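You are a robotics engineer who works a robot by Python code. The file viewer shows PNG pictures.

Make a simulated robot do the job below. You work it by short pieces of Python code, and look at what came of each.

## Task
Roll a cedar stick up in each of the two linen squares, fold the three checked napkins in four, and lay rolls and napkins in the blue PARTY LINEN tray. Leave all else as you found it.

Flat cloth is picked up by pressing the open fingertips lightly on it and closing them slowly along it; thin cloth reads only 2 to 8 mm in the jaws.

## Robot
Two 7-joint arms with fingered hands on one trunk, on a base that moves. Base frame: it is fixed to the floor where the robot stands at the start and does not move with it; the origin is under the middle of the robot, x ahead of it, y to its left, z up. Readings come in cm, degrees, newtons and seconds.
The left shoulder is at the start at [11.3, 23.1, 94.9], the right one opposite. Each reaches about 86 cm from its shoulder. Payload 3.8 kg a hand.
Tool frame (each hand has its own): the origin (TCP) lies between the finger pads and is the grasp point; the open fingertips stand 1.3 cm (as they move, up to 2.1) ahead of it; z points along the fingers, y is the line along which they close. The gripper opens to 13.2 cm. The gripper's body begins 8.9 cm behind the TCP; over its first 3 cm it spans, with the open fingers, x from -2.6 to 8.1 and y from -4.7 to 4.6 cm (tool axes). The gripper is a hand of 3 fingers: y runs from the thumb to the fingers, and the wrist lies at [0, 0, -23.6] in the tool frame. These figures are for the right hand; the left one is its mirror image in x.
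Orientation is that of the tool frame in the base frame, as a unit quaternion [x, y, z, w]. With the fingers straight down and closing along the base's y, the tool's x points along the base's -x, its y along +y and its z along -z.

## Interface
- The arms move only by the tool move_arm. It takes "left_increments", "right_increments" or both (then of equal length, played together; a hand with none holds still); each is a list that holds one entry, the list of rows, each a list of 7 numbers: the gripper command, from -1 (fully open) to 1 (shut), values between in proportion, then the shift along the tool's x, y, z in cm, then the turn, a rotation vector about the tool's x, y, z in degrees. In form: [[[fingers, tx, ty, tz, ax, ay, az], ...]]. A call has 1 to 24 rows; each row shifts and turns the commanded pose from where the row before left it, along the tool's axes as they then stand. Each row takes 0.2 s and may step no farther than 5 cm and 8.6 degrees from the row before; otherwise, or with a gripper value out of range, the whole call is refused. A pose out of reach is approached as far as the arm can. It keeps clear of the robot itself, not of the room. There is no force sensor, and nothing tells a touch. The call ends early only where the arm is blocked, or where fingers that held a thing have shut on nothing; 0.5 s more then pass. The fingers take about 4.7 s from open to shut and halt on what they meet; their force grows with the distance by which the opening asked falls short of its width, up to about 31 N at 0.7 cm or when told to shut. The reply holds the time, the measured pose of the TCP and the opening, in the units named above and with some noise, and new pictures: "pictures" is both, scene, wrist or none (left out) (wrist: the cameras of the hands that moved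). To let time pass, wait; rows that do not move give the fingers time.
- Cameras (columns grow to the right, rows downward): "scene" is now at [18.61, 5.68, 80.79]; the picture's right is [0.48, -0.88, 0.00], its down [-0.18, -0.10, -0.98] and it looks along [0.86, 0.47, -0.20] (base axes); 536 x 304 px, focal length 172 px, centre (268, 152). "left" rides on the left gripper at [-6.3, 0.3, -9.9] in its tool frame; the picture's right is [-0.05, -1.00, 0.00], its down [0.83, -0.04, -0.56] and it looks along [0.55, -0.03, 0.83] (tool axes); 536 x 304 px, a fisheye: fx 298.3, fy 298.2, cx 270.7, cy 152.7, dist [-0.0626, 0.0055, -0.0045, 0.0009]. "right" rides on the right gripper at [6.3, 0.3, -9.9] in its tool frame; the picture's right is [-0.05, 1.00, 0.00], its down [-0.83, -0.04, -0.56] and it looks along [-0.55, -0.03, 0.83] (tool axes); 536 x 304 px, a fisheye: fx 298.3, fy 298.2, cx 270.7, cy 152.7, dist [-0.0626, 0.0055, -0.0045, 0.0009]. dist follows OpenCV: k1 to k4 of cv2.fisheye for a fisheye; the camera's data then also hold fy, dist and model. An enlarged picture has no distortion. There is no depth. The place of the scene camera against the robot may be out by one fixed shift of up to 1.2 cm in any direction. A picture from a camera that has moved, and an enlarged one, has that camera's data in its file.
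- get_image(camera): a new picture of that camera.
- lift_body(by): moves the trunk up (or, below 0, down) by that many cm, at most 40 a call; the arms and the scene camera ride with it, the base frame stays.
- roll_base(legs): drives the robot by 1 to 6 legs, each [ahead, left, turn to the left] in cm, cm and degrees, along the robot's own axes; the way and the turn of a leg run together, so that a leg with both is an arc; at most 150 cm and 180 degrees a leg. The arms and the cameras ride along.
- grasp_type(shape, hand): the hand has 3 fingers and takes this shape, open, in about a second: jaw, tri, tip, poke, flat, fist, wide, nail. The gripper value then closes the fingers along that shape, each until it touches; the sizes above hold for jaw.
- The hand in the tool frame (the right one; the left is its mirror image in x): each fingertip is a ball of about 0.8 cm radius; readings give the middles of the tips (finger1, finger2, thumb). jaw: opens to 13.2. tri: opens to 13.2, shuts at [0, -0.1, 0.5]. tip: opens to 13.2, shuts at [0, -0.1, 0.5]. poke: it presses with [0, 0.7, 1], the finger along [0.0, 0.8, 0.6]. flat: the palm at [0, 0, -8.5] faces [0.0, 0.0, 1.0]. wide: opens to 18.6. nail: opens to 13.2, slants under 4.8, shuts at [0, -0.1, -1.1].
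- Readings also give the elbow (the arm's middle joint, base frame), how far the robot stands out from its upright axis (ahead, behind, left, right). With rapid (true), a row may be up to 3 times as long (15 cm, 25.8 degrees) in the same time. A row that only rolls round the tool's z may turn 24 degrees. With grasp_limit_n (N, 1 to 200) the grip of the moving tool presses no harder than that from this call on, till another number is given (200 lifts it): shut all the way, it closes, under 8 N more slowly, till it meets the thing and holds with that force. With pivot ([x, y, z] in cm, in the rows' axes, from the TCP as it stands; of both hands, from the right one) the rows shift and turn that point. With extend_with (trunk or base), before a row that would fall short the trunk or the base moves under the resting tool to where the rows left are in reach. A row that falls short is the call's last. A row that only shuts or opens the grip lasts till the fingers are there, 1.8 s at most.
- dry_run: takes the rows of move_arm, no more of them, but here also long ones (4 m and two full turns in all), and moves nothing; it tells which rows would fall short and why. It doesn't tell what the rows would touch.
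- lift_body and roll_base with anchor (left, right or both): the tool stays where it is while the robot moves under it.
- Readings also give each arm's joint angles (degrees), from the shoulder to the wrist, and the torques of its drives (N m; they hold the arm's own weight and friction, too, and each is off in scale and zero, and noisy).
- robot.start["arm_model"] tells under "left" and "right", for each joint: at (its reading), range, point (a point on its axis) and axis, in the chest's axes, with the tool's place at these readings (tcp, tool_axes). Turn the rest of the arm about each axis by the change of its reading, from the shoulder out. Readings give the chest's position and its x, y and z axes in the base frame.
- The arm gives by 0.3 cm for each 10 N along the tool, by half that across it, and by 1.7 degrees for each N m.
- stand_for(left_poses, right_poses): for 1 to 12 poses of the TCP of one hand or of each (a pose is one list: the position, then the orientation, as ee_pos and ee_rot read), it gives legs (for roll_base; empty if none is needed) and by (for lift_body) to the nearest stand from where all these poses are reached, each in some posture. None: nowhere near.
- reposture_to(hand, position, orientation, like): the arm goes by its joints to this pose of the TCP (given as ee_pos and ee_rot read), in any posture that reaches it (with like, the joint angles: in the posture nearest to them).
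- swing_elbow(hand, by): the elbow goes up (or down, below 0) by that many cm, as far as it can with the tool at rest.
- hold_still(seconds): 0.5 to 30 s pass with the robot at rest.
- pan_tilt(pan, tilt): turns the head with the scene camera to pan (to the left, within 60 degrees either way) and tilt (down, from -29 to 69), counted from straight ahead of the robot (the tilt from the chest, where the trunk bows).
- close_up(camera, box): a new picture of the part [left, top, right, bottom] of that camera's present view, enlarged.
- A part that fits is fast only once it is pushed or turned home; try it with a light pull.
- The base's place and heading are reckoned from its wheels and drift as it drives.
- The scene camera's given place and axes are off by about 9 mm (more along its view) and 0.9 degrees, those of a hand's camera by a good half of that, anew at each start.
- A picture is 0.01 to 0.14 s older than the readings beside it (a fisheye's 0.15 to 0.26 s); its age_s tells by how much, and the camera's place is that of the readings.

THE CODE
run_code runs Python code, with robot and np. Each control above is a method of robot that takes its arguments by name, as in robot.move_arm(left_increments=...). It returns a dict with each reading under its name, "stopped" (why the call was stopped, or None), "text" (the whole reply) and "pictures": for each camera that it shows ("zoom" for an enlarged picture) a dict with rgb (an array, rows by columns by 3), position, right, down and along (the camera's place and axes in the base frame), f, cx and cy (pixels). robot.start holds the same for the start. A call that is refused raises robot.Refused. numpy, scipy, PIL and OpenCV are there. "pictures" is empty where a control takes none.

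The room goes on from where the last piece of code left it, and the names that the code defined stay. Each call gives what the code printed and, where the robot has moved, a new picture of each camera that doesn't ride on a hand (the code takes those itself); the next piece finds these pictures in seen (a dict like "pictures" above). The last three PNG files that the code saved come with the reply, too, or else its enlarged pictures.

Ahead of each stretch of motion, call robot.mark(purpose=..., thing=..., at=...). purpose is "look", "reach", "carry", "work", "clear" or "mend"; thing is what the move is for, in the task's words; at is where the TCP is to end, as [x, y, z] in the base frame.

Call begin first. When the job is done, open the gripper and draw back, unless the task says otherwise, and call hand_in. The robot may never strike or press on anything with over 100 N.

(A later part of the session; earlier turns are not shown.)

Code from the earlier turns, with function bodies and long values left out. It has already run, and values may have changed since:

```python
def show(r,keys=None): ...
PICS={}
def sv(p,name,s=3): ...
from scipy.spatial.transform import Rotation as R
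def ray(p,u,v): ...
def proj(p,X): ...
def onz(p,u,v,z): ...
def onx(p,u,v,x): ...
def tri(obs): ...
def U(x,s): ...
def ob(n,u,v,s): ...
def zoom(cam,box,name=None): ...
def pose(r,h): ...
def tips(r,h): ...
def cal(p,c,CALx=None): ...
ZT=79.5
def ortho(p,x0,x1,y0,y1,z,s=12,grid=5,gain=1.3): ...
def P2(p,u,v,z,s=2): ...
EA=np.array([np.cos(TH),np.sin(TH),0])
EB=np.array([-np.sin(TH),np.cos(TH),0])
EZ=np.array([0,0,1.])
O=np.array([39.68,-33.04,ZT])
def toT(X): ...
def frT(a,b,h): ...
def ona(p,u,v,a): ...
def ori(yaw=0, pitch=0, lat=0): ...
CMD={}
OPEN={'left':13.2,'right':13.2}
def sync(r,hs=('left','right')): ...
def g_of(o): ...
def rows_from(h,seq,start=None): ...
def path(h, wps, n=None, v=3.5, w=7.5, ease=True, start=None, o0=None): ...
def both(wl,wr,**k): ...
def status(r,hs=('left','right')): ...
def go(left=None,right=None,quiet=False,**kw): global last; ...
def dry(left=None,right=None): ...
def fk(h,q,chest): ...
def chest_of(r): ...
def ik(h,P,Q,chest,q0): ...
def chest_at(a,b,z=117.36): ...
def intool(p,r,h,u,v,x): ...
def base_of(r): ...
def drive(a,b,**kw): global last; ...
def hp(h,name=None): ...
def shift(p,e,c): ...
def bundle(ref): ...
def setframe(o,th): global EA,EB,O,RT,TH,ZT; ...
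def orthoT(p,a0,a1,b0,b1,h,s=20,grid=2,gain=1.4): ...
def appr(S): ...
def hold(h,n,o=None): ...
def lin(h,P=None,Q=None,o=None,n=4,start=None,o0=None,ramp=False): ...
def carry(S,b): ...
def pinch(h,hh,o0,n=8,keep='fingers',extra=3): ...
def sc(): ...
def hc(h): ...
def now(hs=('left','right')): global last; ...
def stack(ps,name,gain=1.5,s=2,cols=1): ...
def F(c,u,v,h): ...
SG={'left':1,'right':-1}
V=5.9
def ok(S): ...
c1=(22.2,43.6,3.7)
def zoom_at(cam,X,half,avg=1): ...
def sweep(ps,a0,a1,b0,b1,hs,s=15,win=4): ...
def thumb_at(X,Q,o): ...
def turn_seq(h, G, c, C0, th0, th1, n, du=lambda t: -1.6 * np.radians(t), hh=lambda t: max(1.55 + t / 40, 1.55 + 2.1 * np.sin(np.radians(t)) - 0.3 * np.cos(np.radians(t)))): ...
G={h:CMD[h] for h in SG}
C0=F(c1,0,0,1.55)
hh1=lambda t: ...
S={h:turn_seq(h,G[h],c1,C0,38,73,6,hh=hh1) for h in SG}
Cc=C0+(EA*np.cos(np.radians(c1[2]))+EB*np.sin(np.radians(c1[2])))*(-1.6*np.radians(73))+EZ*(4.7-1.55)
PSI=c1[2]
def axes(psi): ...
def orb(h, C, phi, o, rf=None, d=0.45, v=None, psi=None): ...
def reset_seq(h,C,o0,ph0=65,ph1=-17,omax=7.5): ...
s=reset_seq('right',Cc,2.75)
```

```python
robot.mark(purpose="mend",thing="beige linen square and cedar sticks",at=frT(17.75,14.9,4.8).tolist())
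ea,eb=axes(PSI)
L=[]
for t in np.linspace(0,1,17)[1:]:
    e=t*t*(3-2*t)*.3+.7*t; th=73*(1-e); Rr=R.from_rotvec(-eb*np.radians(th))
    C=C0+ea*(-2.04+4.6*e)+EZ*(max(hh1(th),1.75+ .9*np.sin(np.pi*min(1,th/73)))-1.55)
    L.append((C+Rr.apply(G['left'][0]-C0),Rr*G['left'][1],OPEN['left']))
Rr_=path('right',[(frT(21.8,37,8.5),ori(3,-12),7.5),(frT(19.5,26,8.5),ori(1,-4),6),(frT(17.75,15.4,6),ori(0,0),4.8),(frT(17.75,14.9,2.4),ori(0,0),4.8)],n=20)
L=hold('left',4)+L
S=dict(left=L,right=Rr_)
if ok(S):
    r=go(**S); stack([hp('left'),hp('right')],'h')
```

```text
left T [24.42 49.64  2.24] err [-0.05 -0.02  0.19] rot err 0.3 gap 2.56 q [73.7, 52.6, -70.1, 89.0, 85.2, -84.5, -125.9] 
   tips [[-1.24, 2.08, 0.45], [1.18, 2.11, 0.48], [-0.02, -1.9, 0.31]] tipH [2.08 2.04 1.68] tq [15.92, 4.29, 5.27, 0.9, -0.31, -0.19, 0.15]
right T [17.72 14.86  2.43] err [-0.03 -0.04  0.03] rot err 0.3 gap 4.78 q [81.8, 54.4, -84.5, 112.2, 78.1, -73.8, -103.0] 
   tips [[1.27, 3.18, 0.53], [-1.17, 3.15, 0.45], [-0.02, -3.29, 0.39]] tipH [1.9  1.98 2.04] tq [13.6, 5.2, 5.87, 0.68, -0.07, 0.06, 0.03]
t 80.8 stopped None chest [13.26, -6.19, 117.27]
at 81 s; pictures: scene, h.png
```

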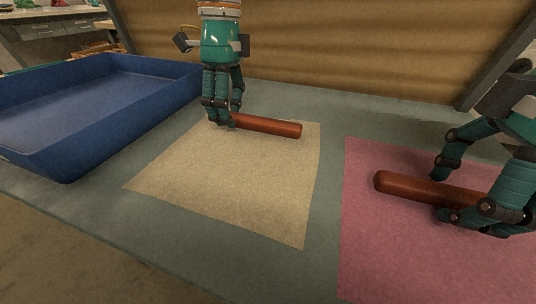

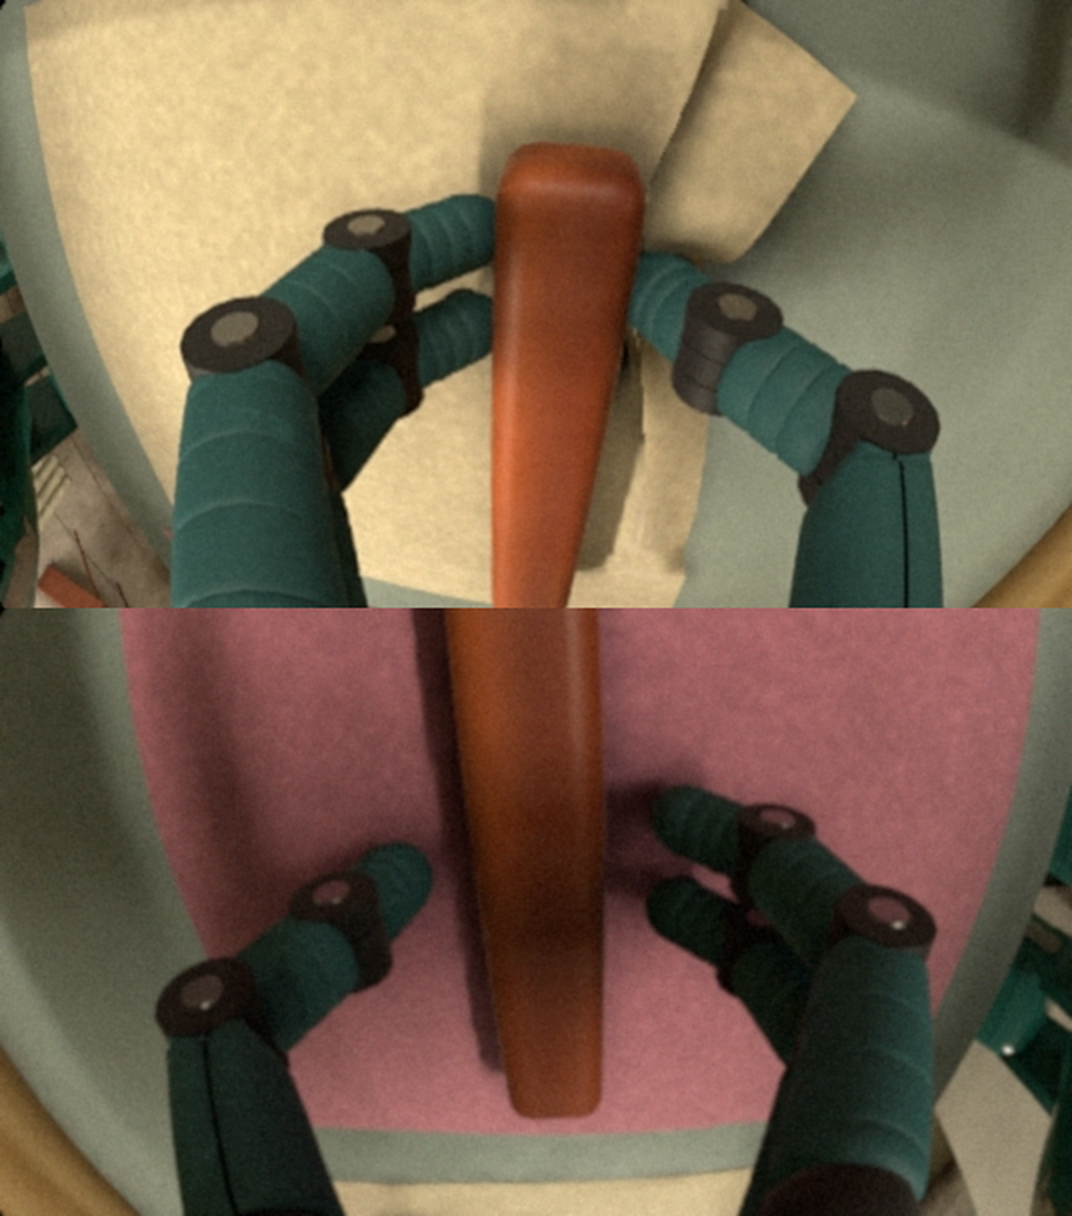

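```python
p=sc()
for n,u,v in[('NL',121.5,186.5),('NR',304,248.5),('FR',321,123)]: print(n,toT(onz(p,u,v,ZT+.2)))
stack([orthoT(p,0,34,26,60,0.2,s=20),orthoT(hc('left'),0,34,26,60,.2,s=20)],'o',gain=1,s=1,cols=2)
```

```text
NL [ 5.37 55.95  0.2 ]
NR [ 6.14 30.68  0.2 ]
FR [31.05 31.93  0.2 ]
at 81 s; pictures: o.png
```

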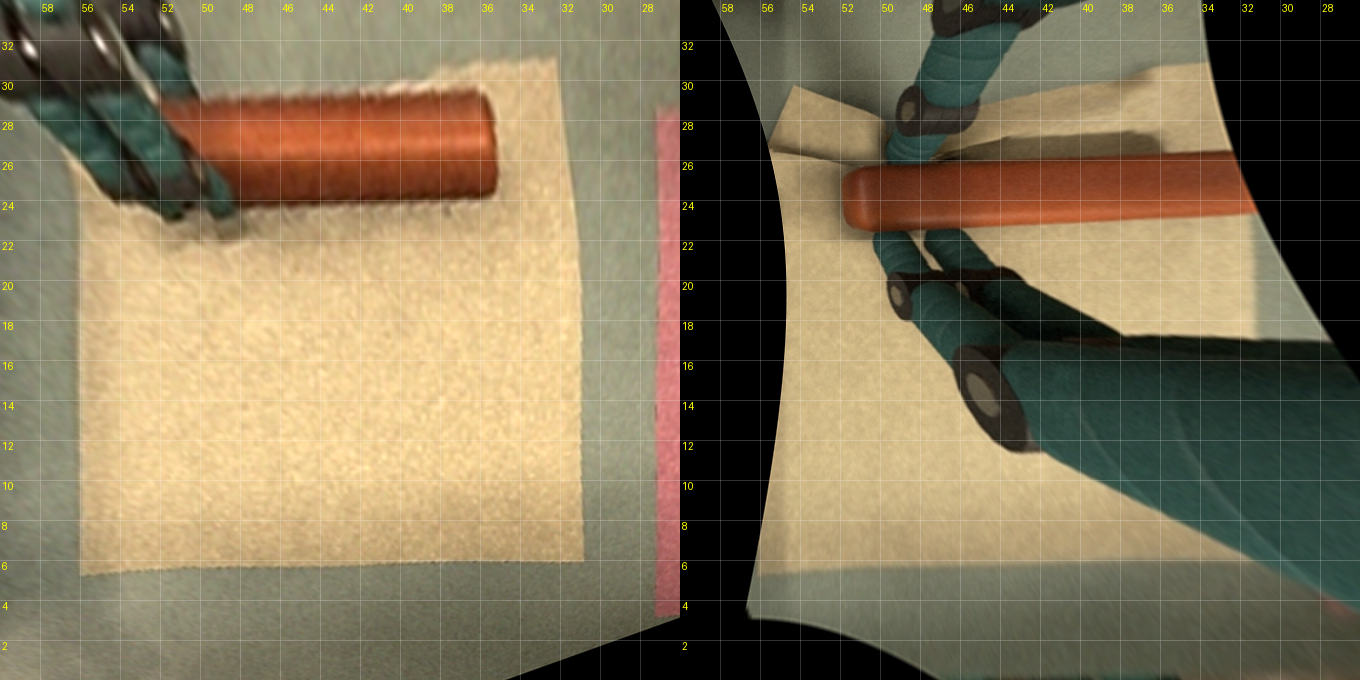

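```python
robot.mark(purpose="carry",thing="cedar sticks",at=frT(13.2,14.9,2.35).tolist())
t=toT(CMD['left'][0])
r=go(left=lin('left',frT(t[0]-.3,t[1],3.6),n=5),right=lin('right',frT(17.75,14.9,2.3),o=1.5,n=5),quiet=True,grasp_limit_n=12)
print(r['left_finger_gap'],r['right_finger_gap'])
stack([hp('left'),hp('right')],'h')
```

```text
2.56 2.52
at 82 s; pictures: scene, h.png
```

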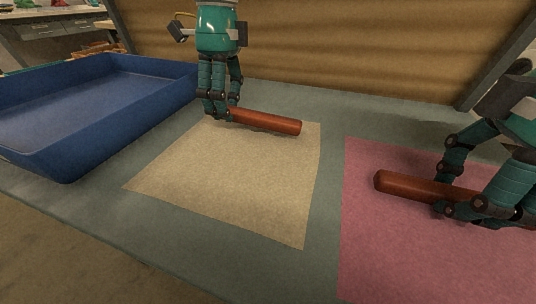

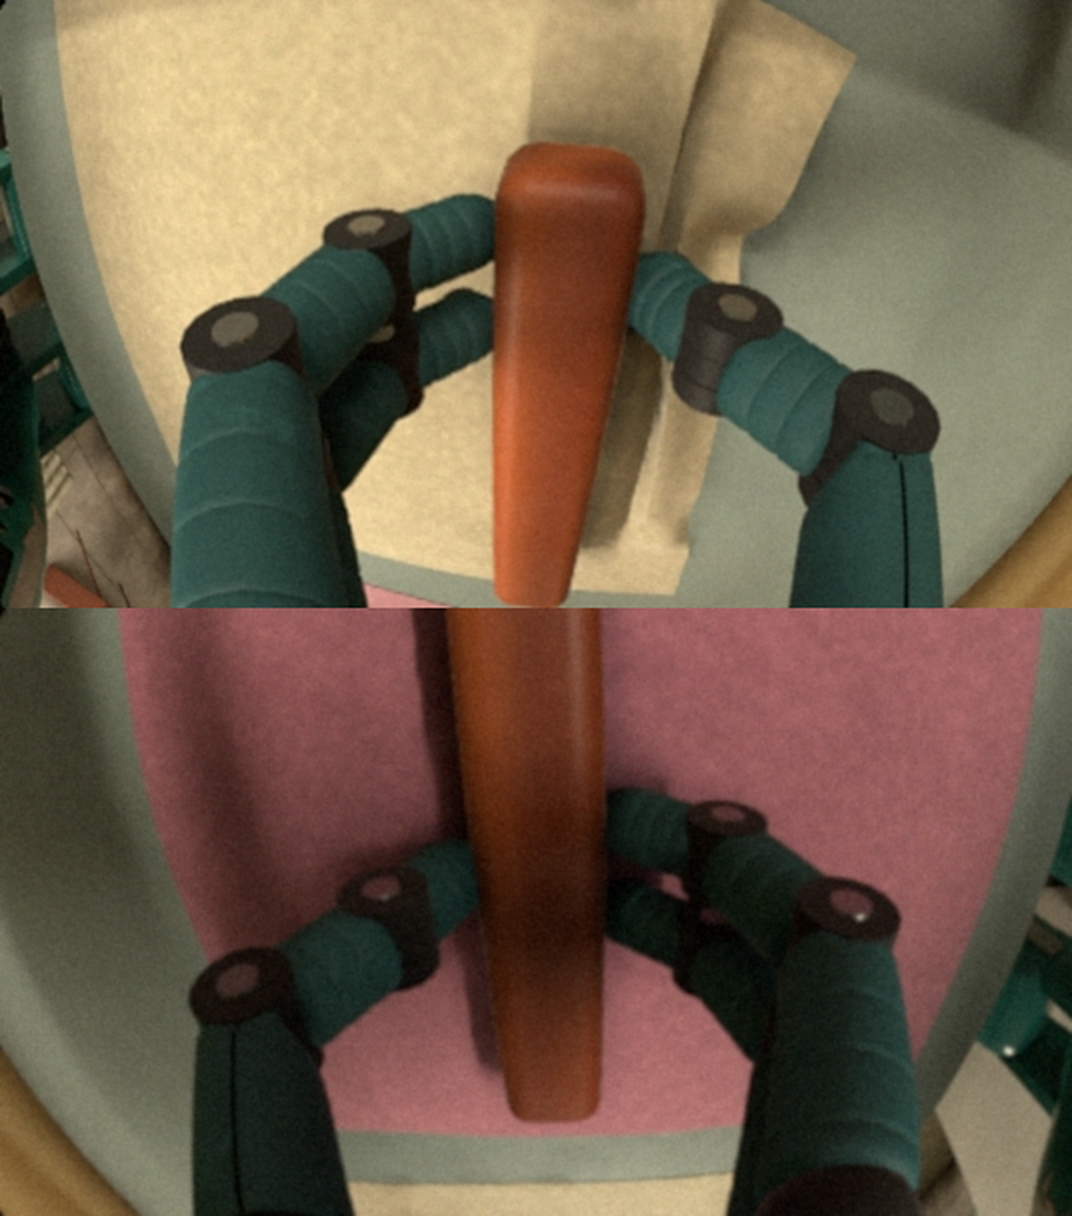

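```python
S=both([(frT(20,49.6,4.6),ori(3,-8),None),(frT(15.7,49.55,3.6),ori(2.4,-8),None),(frT(15.5,49.55,2.2),ori(2.4,-8),None)],
       [(frT(17.3,14.9,3.3),None,None),(frT(13.5,14.9,3.3),None,None),(frT(13.2,14.9,2.35),None,None)],v=1.6)
r=go(**S)
robot.mark(purpose="clear",thing="cedar sticks",at=frT(18,22.9,7).tolist())
S=both([(None,None,3.9),(frT(15.6,49.5,5.2),ori(2,-7),4.8),(frT(17.8,36.9,7),ori(0,-5),7)],[(None,None,3.9),(frT(13.3,14.9,5.2),None,4.8),(frT(17.8,22.9,7),ori(0,-5),7)],v=3)
for h in SG: S[h]=[(p,q,11 if i>2 else 4.5) for i,(p,q,o) in enumerate(S[h])]
r=go(**S)
stack([orthoT(sc(),0,34,0,60,0.2,s=20)],'o',gain=1,s=1)
```

```text
left T [15.47 49.62  2.3 ] err [-0.03  0.07  0.1 ] rot err 0.2 gap 2.56 q [69.2, 61.3, -71.0, 111.5, 82.6, -82.3, -113.7] 
   tips [[-1.24, 2.08, 0.45], [1.18, 2.11, 0.48], [-0.02, -1.9, 0.31]] tipH [2.14 2.11 1.73] tq [14.28, 5.08, 5.84, 1.69, 0.17, -0.27, 0.14]
right T [13.19 14.9   2.35] err [-0.01  0.    0.  ] rot err 0.3 gap 2.52 q [80.3, 56.2, -85.1, 121.6, 74.2, -74.7, -95.1] 
   tips [[1.27, 2.01, 0.53], [-1.29, 2.02, 0.49], [0.01, -1.98, 0.36]] tipH [1.82 1.86 1.99] tq [13.62, 4.19, 5.8, 1.05, 0.01, -0.01, 0.05]
t 84.4 stopped None chest [13.28, -6.18, 117.27]
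left T [17.75 36.95  7.16] err [-0.05  0.05  0.16] rot err 0.4 gap 11.06 q [80.5, 43.4, -70.8, 104.9, 83.9, -88.5, -102.9] 
   tips [[-1.16, 6.32, 0.58], [1.25, 6.33, 0.52], [-0.02, -6.31, 0.46]] tipH [7.16 7.23 6.12] tq [15.56, 3.43, 6.27, 1.57, -0.1, -0.1, 0.05]
right T [17.71 22.93  7.07] err [-0.09  0.03  0.07] rot err 0.3 gap 10.84 q [88.9, 42.9, -81.1, 104.1, 88.6, -80.4, -100.3] 
   tips [[1.16, 6.19, 0.48], [-1.19, 6.28, 0.52], [-0.04, -6.48, 0.43]] tipH [7.1  7.07 6.11] tq [14.88, 4.63, 6.49, 0.18, 0.02, 0.07, 0.12]
t 89.1 stopped None chest [13.26, -6.18, 117.29]
at 89 s; pictures: scene, o.png
```

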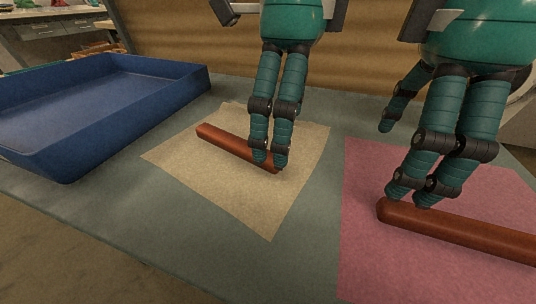

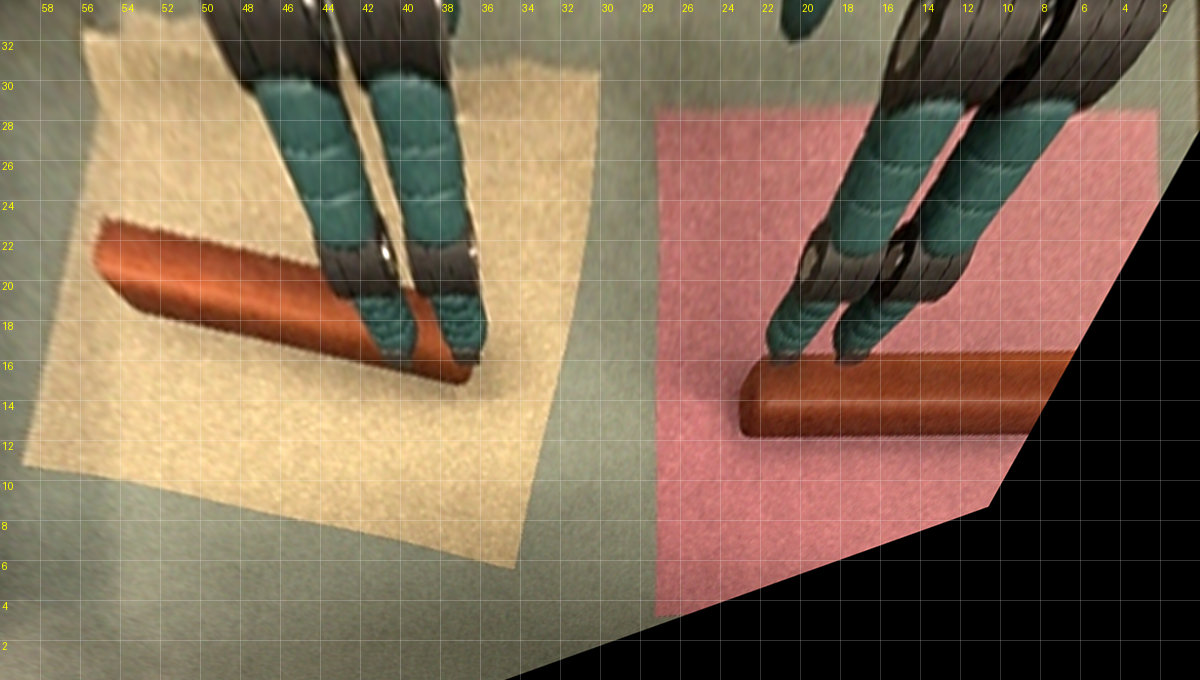

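```python
robot.mark(purpose="reach",thing="front edge of the beige linen square",at=frT(4,37,7).tolist())
r=drive(-37.5,44.3); 
r=robot.pan_tilt(pan=0,tilt=38); last=r; status(r)
PICS['s4']=r['pictures']['scene']; sv(PICS['s4'],'s')
stack([hp('left','l4'),hp('right','r4')],'h')
stack([orthoT(cal(PICS[n],c),-4,36,22,68,0.2,s=14) for n,c in(('s4','scene'),('l4','left'),('r4','right'))],'o',gain=1,s=1,cols=3)
```

```text
base [-37.52  43.88] 6.1 None [48.0, 28.0, 42.0, 41.0]
left T [ 2.63 51.53  7.14] err [-0.11  0.06  0.05] rot err 0.1 gap 11.06 q [80.5, 43.5, -70.8, 105.0, 83.9, -88.4, -102.9] 
   tips [[-1.16, 6.32, 0.58], [1.25, 6.33, 0.52], [-0.02, -6.31, 0.46]] tipH [7.12 7.19 6.12] tq [15.85, 3.24, 6.09, 1.3, 0.02, -0.17, 0.09]
right T [ 2.61 37.41  7.05] err [-0.08  0.09  0.03] rot err 0.0 gap 10.84 q [88.9, 43.0, -81.1, 104.2, 88.5, -80.3, -100.3] 
   tips [[1.16, 6.19, 0.48], [-1.19, 6.28, 0.52], [-0.04, -6.48, 0.43]] tipH [7.08 7.05 6.09] tq [15.5, 4.09, 6.27, 0.0, 0.08, -0.03, 0.08]
t 92.4 stopped None chest [-3.26, 6.89, 117.28]
at 92 s; pictures: scene, s.png, h.png, o.png
```

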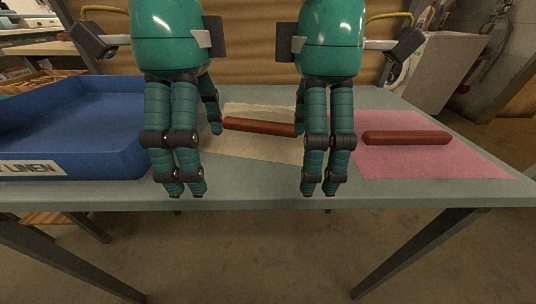

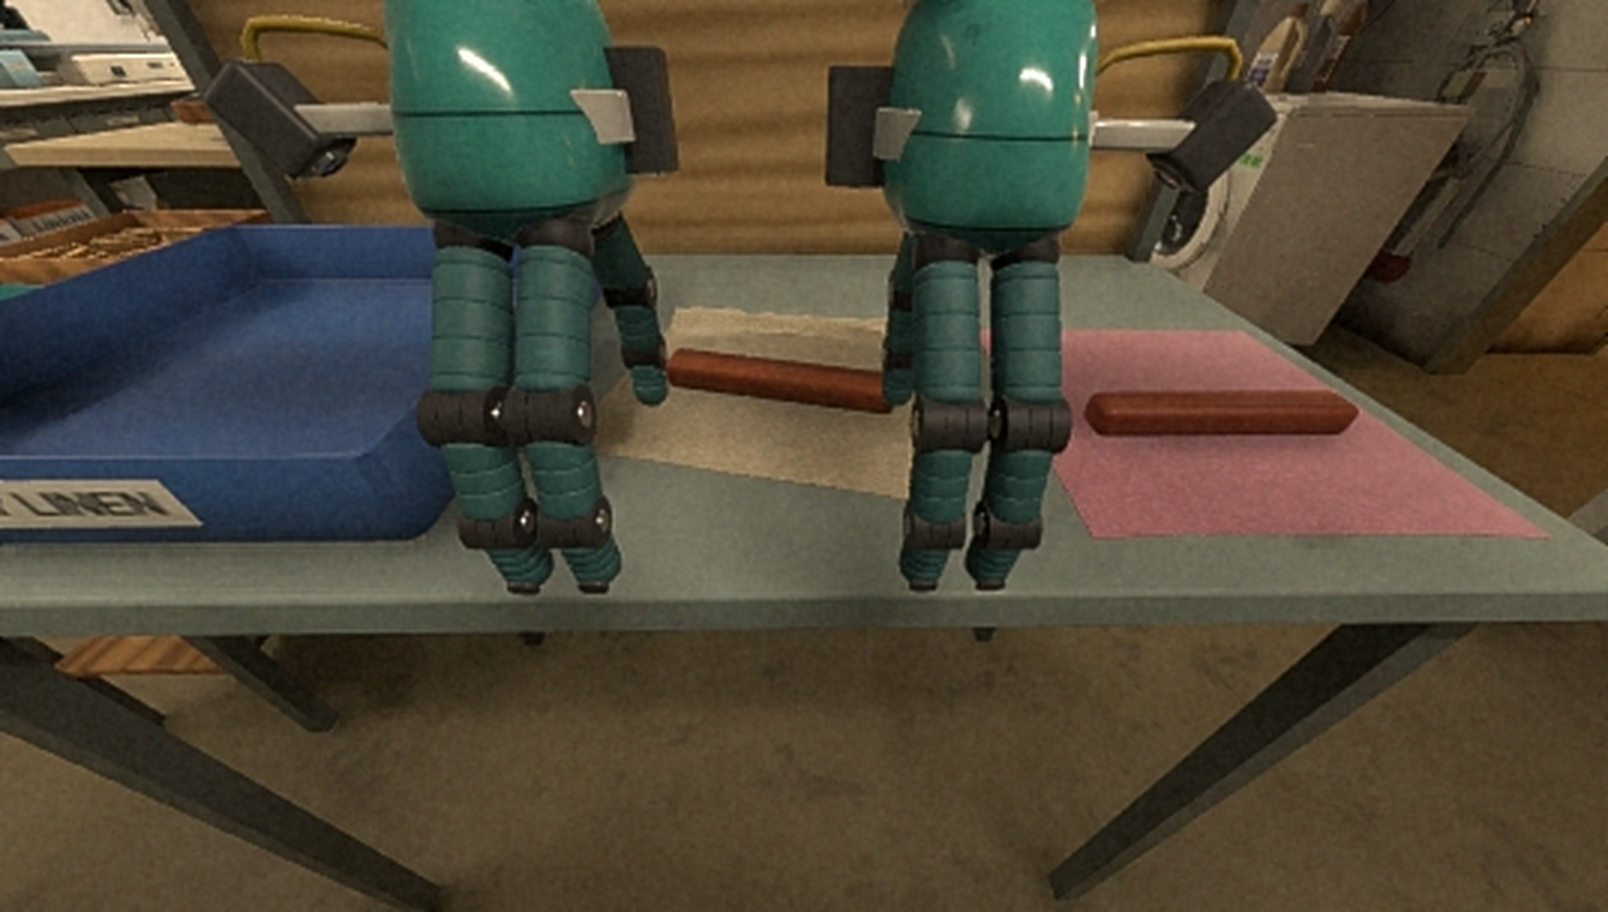

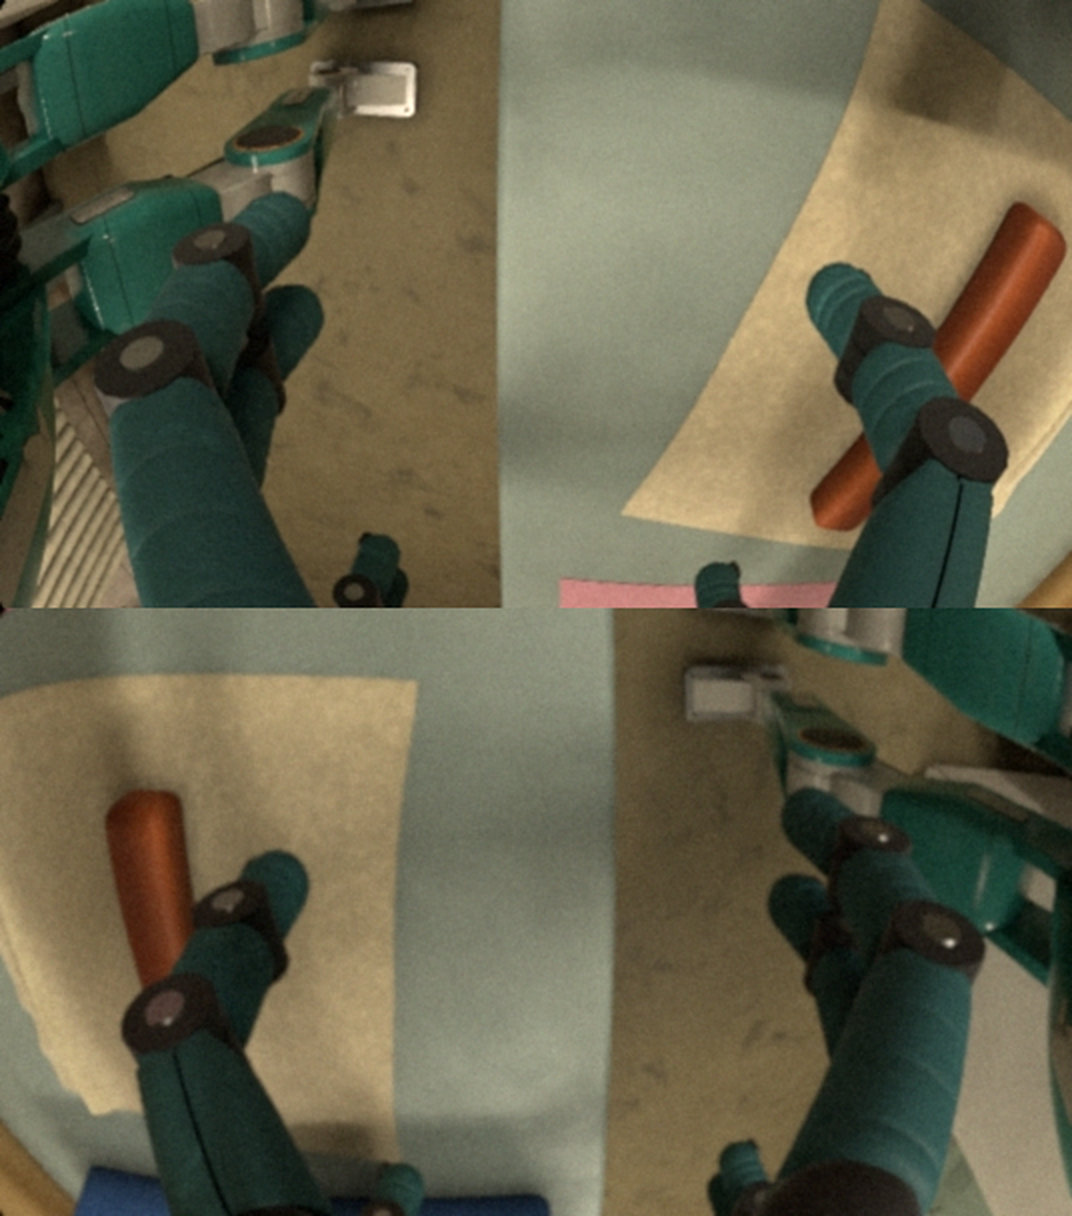

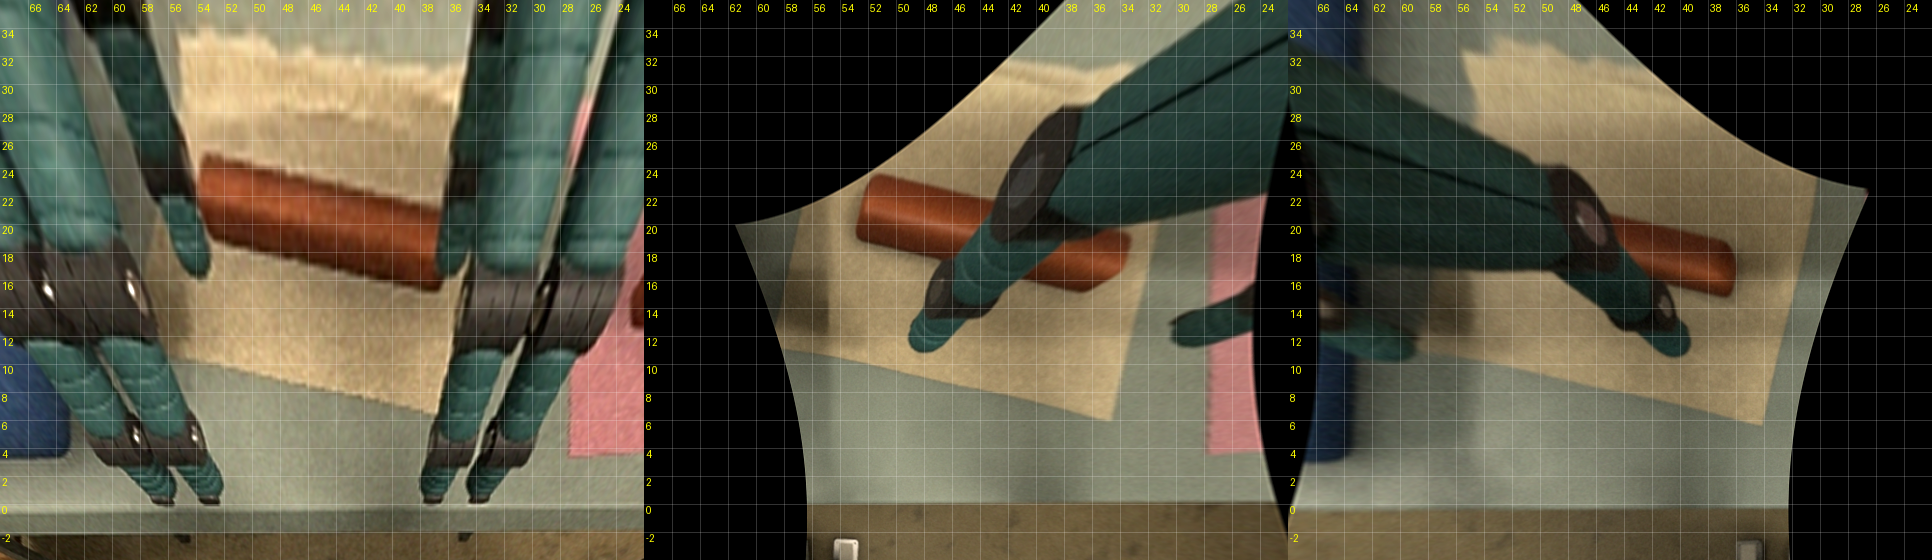

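```python
Q5=ori(0,-5)
TS={'left':(14.3,52.8),'right':(11.4,39.1)}; TE={'left':(1.9,51.2),'right':(1.9,37.2)}
def tw(h,a,b,hh,Q=Q5,o=11): return (thumb_at(frT(a,b,hh),Q,o),Q,o)
S=both(*[[tw(h,TS[h][0]-.3,TS[h][1],3.2),tw(h,*TS[h],1.0)] for h in('left','right')],v=1.6)
for h in SG: S[h].append(S[h][-1])
robot.mark(purpose="reach",thing="beige linen square",at=S['right'][-1][0].tolist())
r=go(**S)
S=both(*[[tw(h,*TE[h],1.02)] for h in('left','right')],v=1.0)
robot.mark(purpose="work",thing="beige linen square",at=S['right'][-1][0].tolist())
r=go(**S)
stack([hp('left'),hp('right')],'h'); stack([zoom('scene',[168,140,368,254])],'z')
```

```text
left T [ 7.83 52.88  2.09] err [-0.15  0.08  0.14] rot err 0.3 gap 11.04 q [77.6, 39.9, -72.6, 90.6, 80.3, -84.2, -114.3] 
   tips [[-1.16, 6.32, 0.58], [1.25, 6.33, 0.52], [-0.02, -6.31, 0.46]] tipH [2.03 2.09 1.11] tq [15.78, 3.03, 5.17, 1.45, 0.01, -0.13, 0.11]
right T [ 5.01 39.25  2.17] err [-0.07  0.15  0.22] rot err 0.9 gap 10.84 q [85.6, 36.4, -83.2, 93.9, 84.6, -77.2, -104.2] 
   tips [[1.16, 6.19, 0.48], [-1.19, 6.28, 0.52], [-0.04, -6.48, 0.43]] tipH [2.13 2.11 1.27] tq [14.04, 3.75, 4.63, 0.31, 0.11, 0.23, 0.05]
t 94.4 stopped None chest [-3.31, 6.9, 117.29]
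left T [-4.61 51.31  2.07] err [-0.18  0.11  0.1 ] rot err 0.7 gap 11.0 q [73.8, 43.3, -75.6, 117.4, 74.2, -85.3, -91.3] 
   tips [[-1.16, 6.32, 0.58], [1.25, 6.33, 0.52], [-0.02, -6.31, 0.46]] tipH [1.96 2.03 1.14] tq [12.73, 2.83, 4.51, 2.0, 0.42, -0.26, 0.11]
right T [-4.39 37.42  2.23] err [0.03 0.22 0.26] rot err 1.1 gap 11.0 q [83.6, 42.5, -85.8, 116.3, 78.3, -76.7, -87.6] 
   tips [[1.16, 6.19, 0.48], [-1.19, 6.28, 0.52], [0.01, -6.41, 0.49]] tipH [2.17 2.14 1.31] tq [11.03, 3.56, 3.71, 1.36, 0.66, -0.15, 0.12]
t 97.7 stopped None chest [-3.29, 6.91, 117.3]
at 98 s; pictures: scene, h.png, z.png
```

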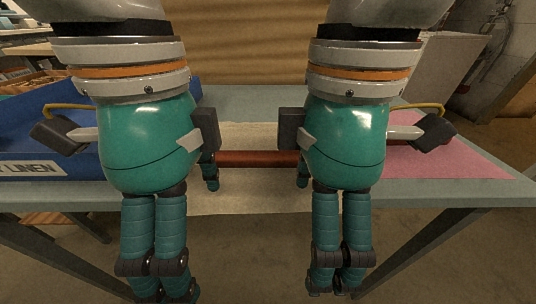

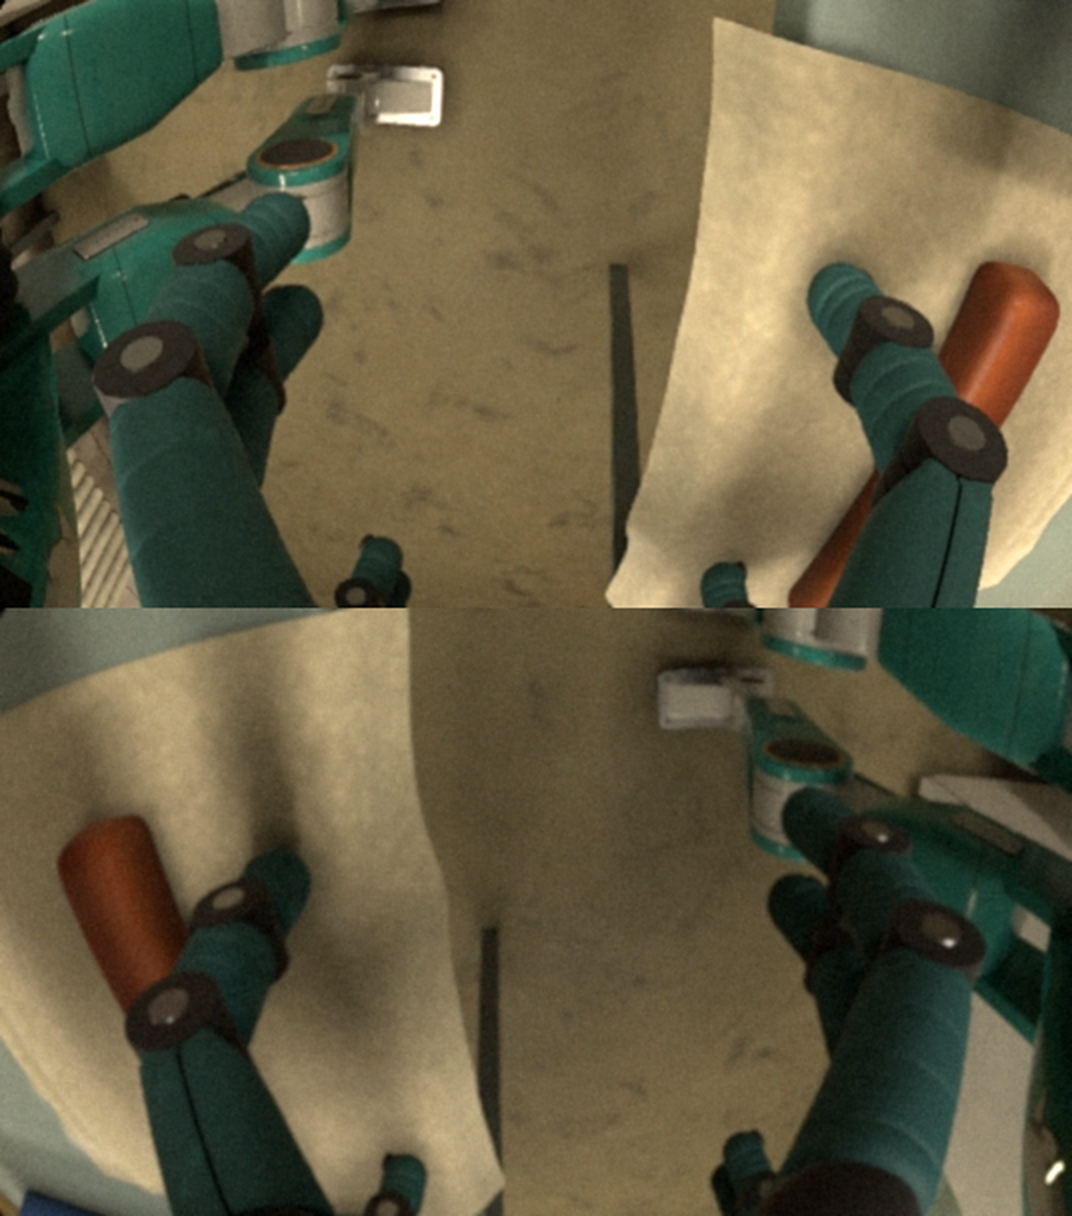

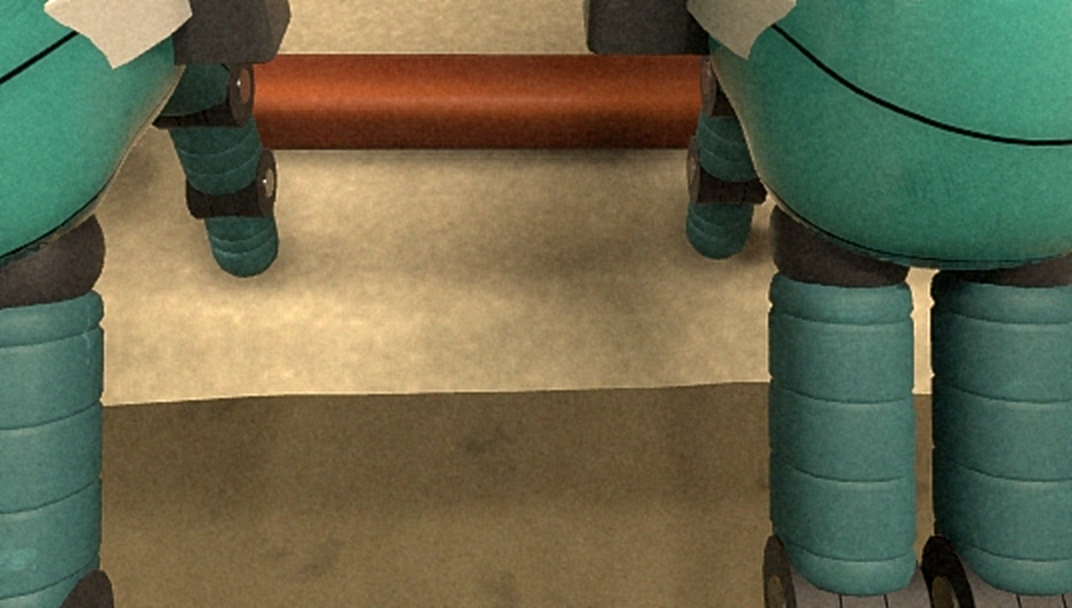

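```python
def edge_at_b(p,uvs,b,q,uvq):
    # each camera gives a plane through the edge near b; intersect with the plane b
    A=[];y=[]
    for c,(u1,v1,u2,v2) in((p,uvs),(q,uvq)):
        o,d1=ray(c,u1,v1);_,d2=ray(c,u2,v2);n=np.cross(d1,d2);n/=np.linalg.norm(n);A.append([n@EA,n@EZ]);y.append(n@(o-O-b*EB))
    return np.linalg.solve(A,y)
zs=cal(zoom('scene',[168,140,368,254]),'scene');pl=hc('left');pr=hc('right')
print(edge_at_b(zs,(60,202,140,198),50.5,pl,(346,130,337,170)))
print(edge_at_b(zs,(200,197,300,194),44,pl,(330,205,318,250)),edge_at_b(zs,(200,197,300,194),44,pr,(226,190,236,245)))
print(edge_at_b(zs,(330,192,384,190),38,pr,(220,135,223,160)))
stack([orthoT(p,-6,26,26,62,-0.3,s=16) for p in(pl,pr)],'o',gain=1,s=1,cols=2)
```

```text
[-1.29 -2.22]
[-1.32 -1.92] [-1.34 -1.9 ]
[-1.77 -0.77]
at 98 s; pictures: o.png
```

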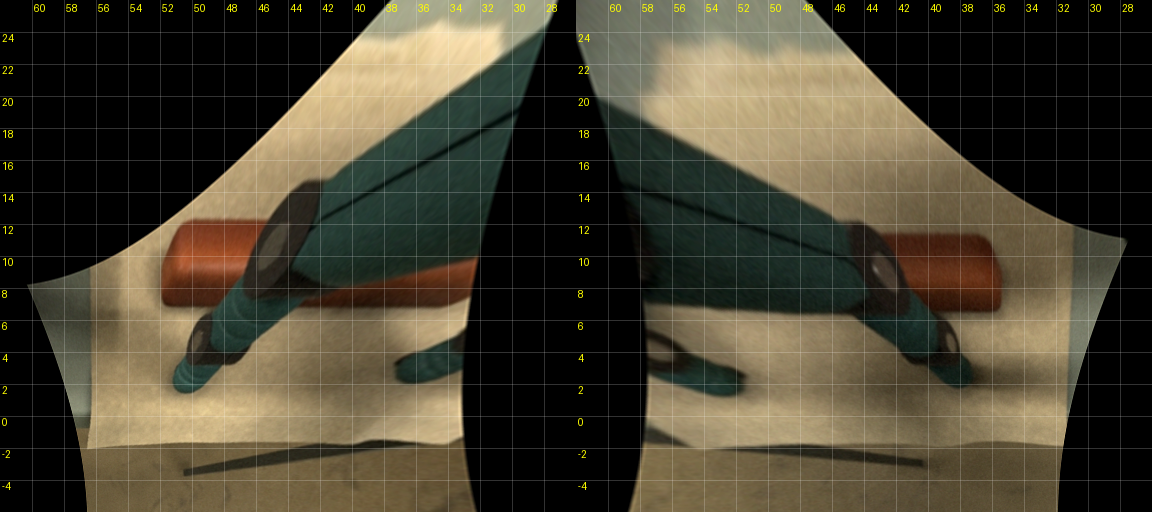

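```python
def t2p(Fa,Fh,Ta,Th,b,yaw=0):
    d=np.hypot(Ta-Fa,Th-Fh); p=np.degrees(np.arctan2(Th-Fh+.1,Ta-Fa)); Q=ori(yaw,p)
    return (frT((Fa+Ta)/2,b,(Fh+Th)/2)-Q.apply([0,-.03,.45]),Q,max(0,d-1.7))
def tippath(keys,b,ns):
    s=[];keys=np.array(keys,float)
    from scipy.interpolate import PchipInterpolator
    c=np.r_[0,np.cumsum(ns)]; f=PchipInterpolator(c,keys)
    return [t2p(*f(i),b) for i in range(1,c[-1]+1)]
K=[(-10.8,2.15,1.9,1.05),(-9.6,0.1,2.2,2.0),(-6.2,-2.9,3.0,2.1),(-2.9,-3.7,3.4,2.0),(-1.3,-3.65,3.5,1.9)]
S={h:tippath(K,TE[h][1],[4,4,4,3]) for h in SG}
for h in SG: S[h].append(S[h][-1])
if ok(S):
    robot.mark(purpose="reach",thing="front edge of the beige linen square",at=S['right'][-1][0].tolist())
    r=go(**S,grasp_limit_n=15)
    for h in SG: print(toT(tips(r,h)),toT(r[h+'_elbow']))
    stack([hp('left'),hp('right')],'h')
```

```text
left T [ 0.58 51.26 -0.63] err [-0.16  0.06 -0.02] rot err 0.2 gap 5.44 q [67.5, 35.1, -100.7, 126.9, 1.1, -99.8, -64.7] 
   tips [[-1.24, 3.47, 0.47], [1.2, 3.52, 0.47], [0.03, -3.75, 0.35]] tipH [-3.58 -3.62  2.  ] tq [11.94, 1.52, 4.32, 2.98, -0.78, -0.37, 0.06]
right T [ 0.65 37.32 -0.55] err [-0.09  0.12  0.06] rot err 0.2 gap 5.32 q [77.1, 30.6, -108.6, 125.6, 7.9, -99.9, -53.9] 
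   tips [[1.16, 3.4, 0.5], [-1.23, 3.35, 0.56], [0.01, -3.64, 0.44]] tipH [-3.47 -3.47  1.95] tq [11.73, 2.37, 4.37, 2.58, -0.44, -0.34, 0.01]
t 101.7 stopped None chest [-3.26, 6.91, 117.29]
[[-1.31 52.51 -3.58]
 [-1.35 50.08 -3.62]
 [ 3.27 51.22  2.  ]] [-7.49 78.2  23.07]
[[-1.16 36.15 -3.47]
 [-1.09 38.54 -3.47]
 [ 3.33 37.31  1.95]] [-4.49 12.97 26.46]
at 102 s; pictures: scene, h.png
```

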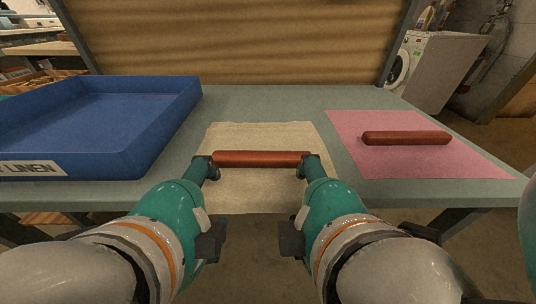

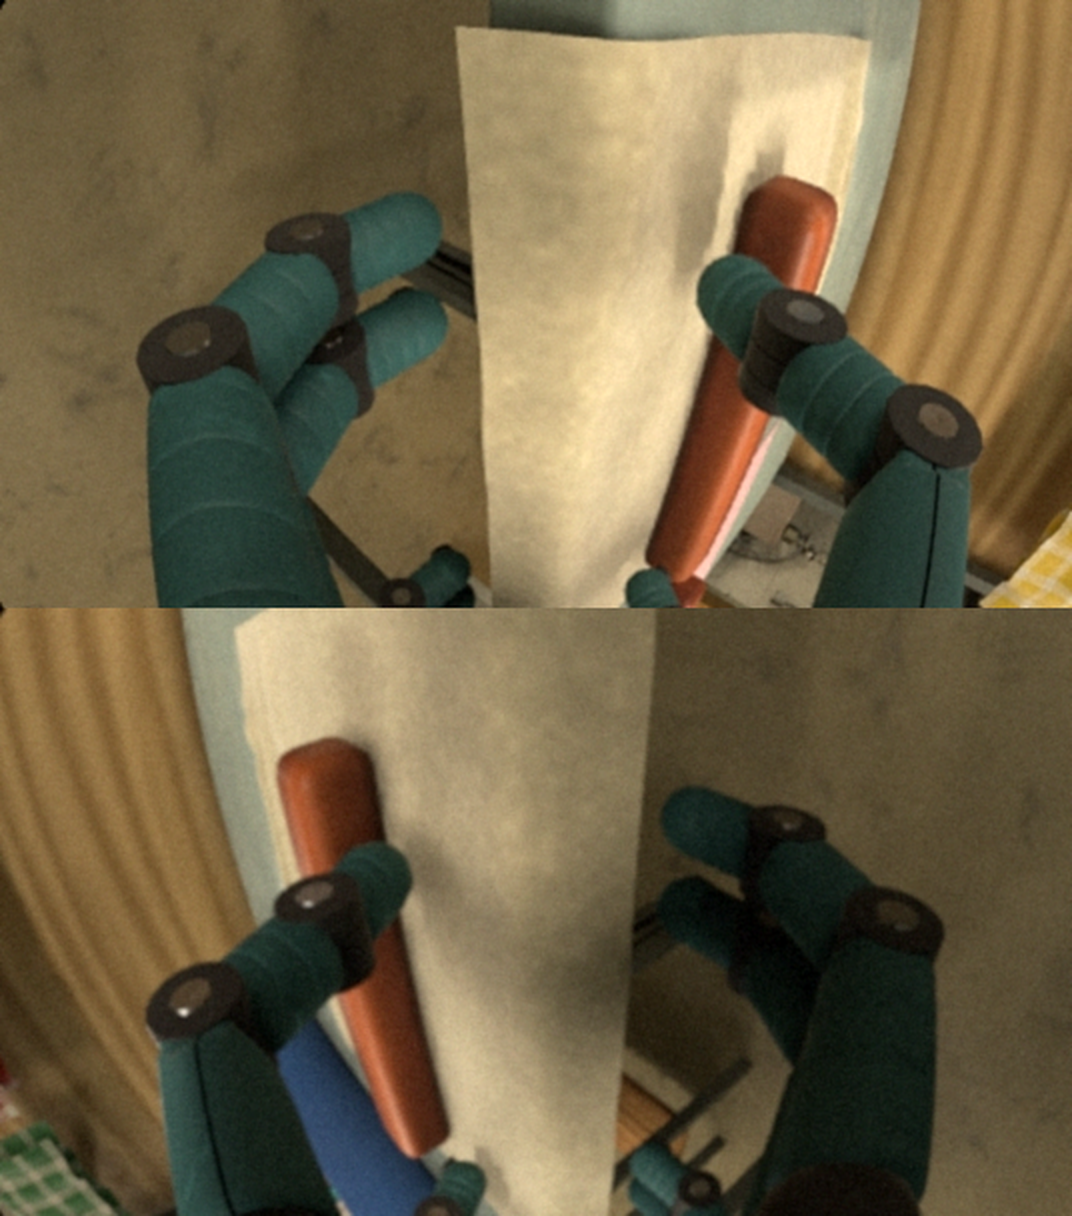

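```python
pl2=hc('left');pr2=hc('right')
print(edge_at_b(pl2,(235,100,239.5,160),51,pl,(346,130,337,170)),edge_at_b(pr2,(321,90,316,170),37.5,pr,(220,135,223,160)))
print('table bottom edge',edge_at_b(pl2,(245,0,245,12),58,pl,(387,0,386.5,15)))
K2=[K[-1],(-1.15,-2.6,3.1,1.8),(-1.45,-1.6,2.7,1.7),(-1.6,-0.55,2.3,1.5)]
S={h:tippath(K2,TE[h][1],[3,3,3]) for h in SG}
for h in SG: S[h].append(S[h][-1])
r=go(**S)
for h in SG: print(toT(tips(r,h)))
stack([hp('left'),hp('right')],'h')
```

```text
[-1.57 -1.07] [-1.8  -0.69]
table bottom edge [-0.36 -2.13]
left T [-0.09 51.3   0.85] err [-0.2  0.1 -0. ] rot err 0.2 gap 2.8 q [72.1, 41.1, -87.6, 128.4, 31.9, -90.2, -73.3] 
   tips [[-1.17, 2.06, 0.49], [1.17, 2.22, 0.45], [-0.04, -2.14, 0.41]] tipH [-0.57 -0.62  1.52] tq [12.96, 2.65, 4.93, 2.53, -0.71, -0.3, 0.09]
right T [ 0.04 37.35  0.9 ] err [-0.07  0.15  0.05] rot err 0.1 gap 2.56 q [82.1, 38.4, -96.7, 126.9, 35.7, -85.6, -64.4] 
   tips [[1.19, 2.0, 0.48], [-1.25, 2.15, 0.51], [0.01, -2.08, 0.4]] tipH [-0.49 -0.58  1.55] tq [13.21, 3.34, 4.97, 1.91, -0.44, -0.26, 0.06]
t 104.2 stopped None chest [-3.27, 6.91, 117.29]
[[-1.66 52.48 -0.57]
 [-1.82 50.14 -0.62]
 [ 1.98 51.33  1.52]]
[[-1.48 36.15 -0.49]
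 [-1.6  38.59 -0.58]
 [ 2.05 37.34  1.55]]
at 104 s; pictures: scene, h.png
```

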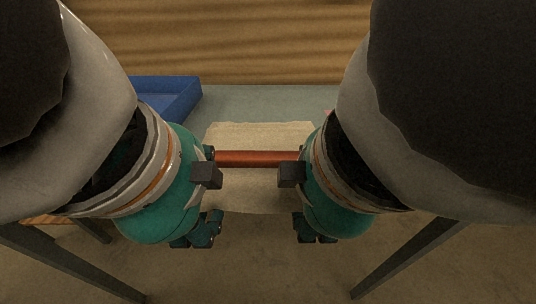

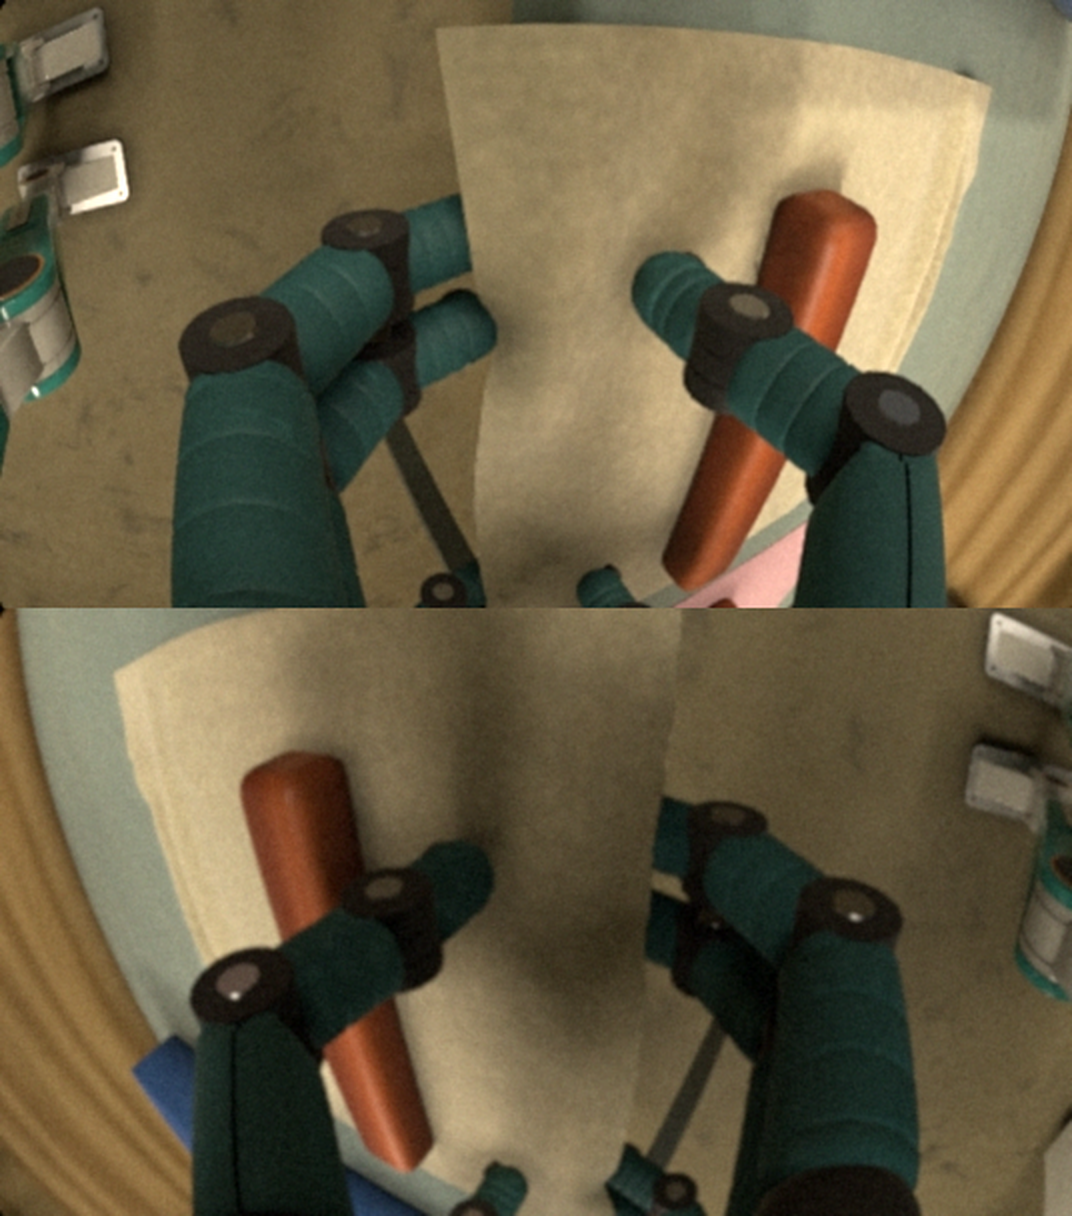

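```python
robot.mark(purpose="mend",thing="front edge of the beige linen square",at=CMD['left'][0].tolist())
K3=[K2[-1],(-1.7,-1.6,2.0,0+1.7),(-1.35,-2.55,2.2,1.7),(-0.92,-2.4,2.4,1.7),(-0.92,-1.4,2.4,1.7),(-1.1,-0.5,2.3,1.5)]
s=tippath(K3,TE['left'][1],[2,2,2,2,2]); s.append(s[-1])
r=go(left=s); print(toT(tips(r,'left')))
stack([hp('left'),hp('right')],'h')
```

```text
left T [ 0.17 51.29  0.9 ] err [-0.17  0.09  0.03] rot err 0.1 gap 2.0 q [71.7, 40.6, -88.9, 128.8, 28.0, -91.5, -72.1] 
   tips [[-1.15, 1.8, 0.43], [1.23, 1.79, 0.48], [-0.07, -1.75, 0.38]] tipH [-0.41 -0.45  1.5 ] tq [13.23, 2.47, 4.7, 2.52, -0.75, -0.34, 0.13]
t 106.9 stopped None chest [-3.26, 6.91, 117.29]
[[-1.14 52.45 -0.41]
 [-1.1  50.07 -0.45]
 [ 1.86 51.36  1.5 ]]
at 107 s; pictures: scene, h.png
```

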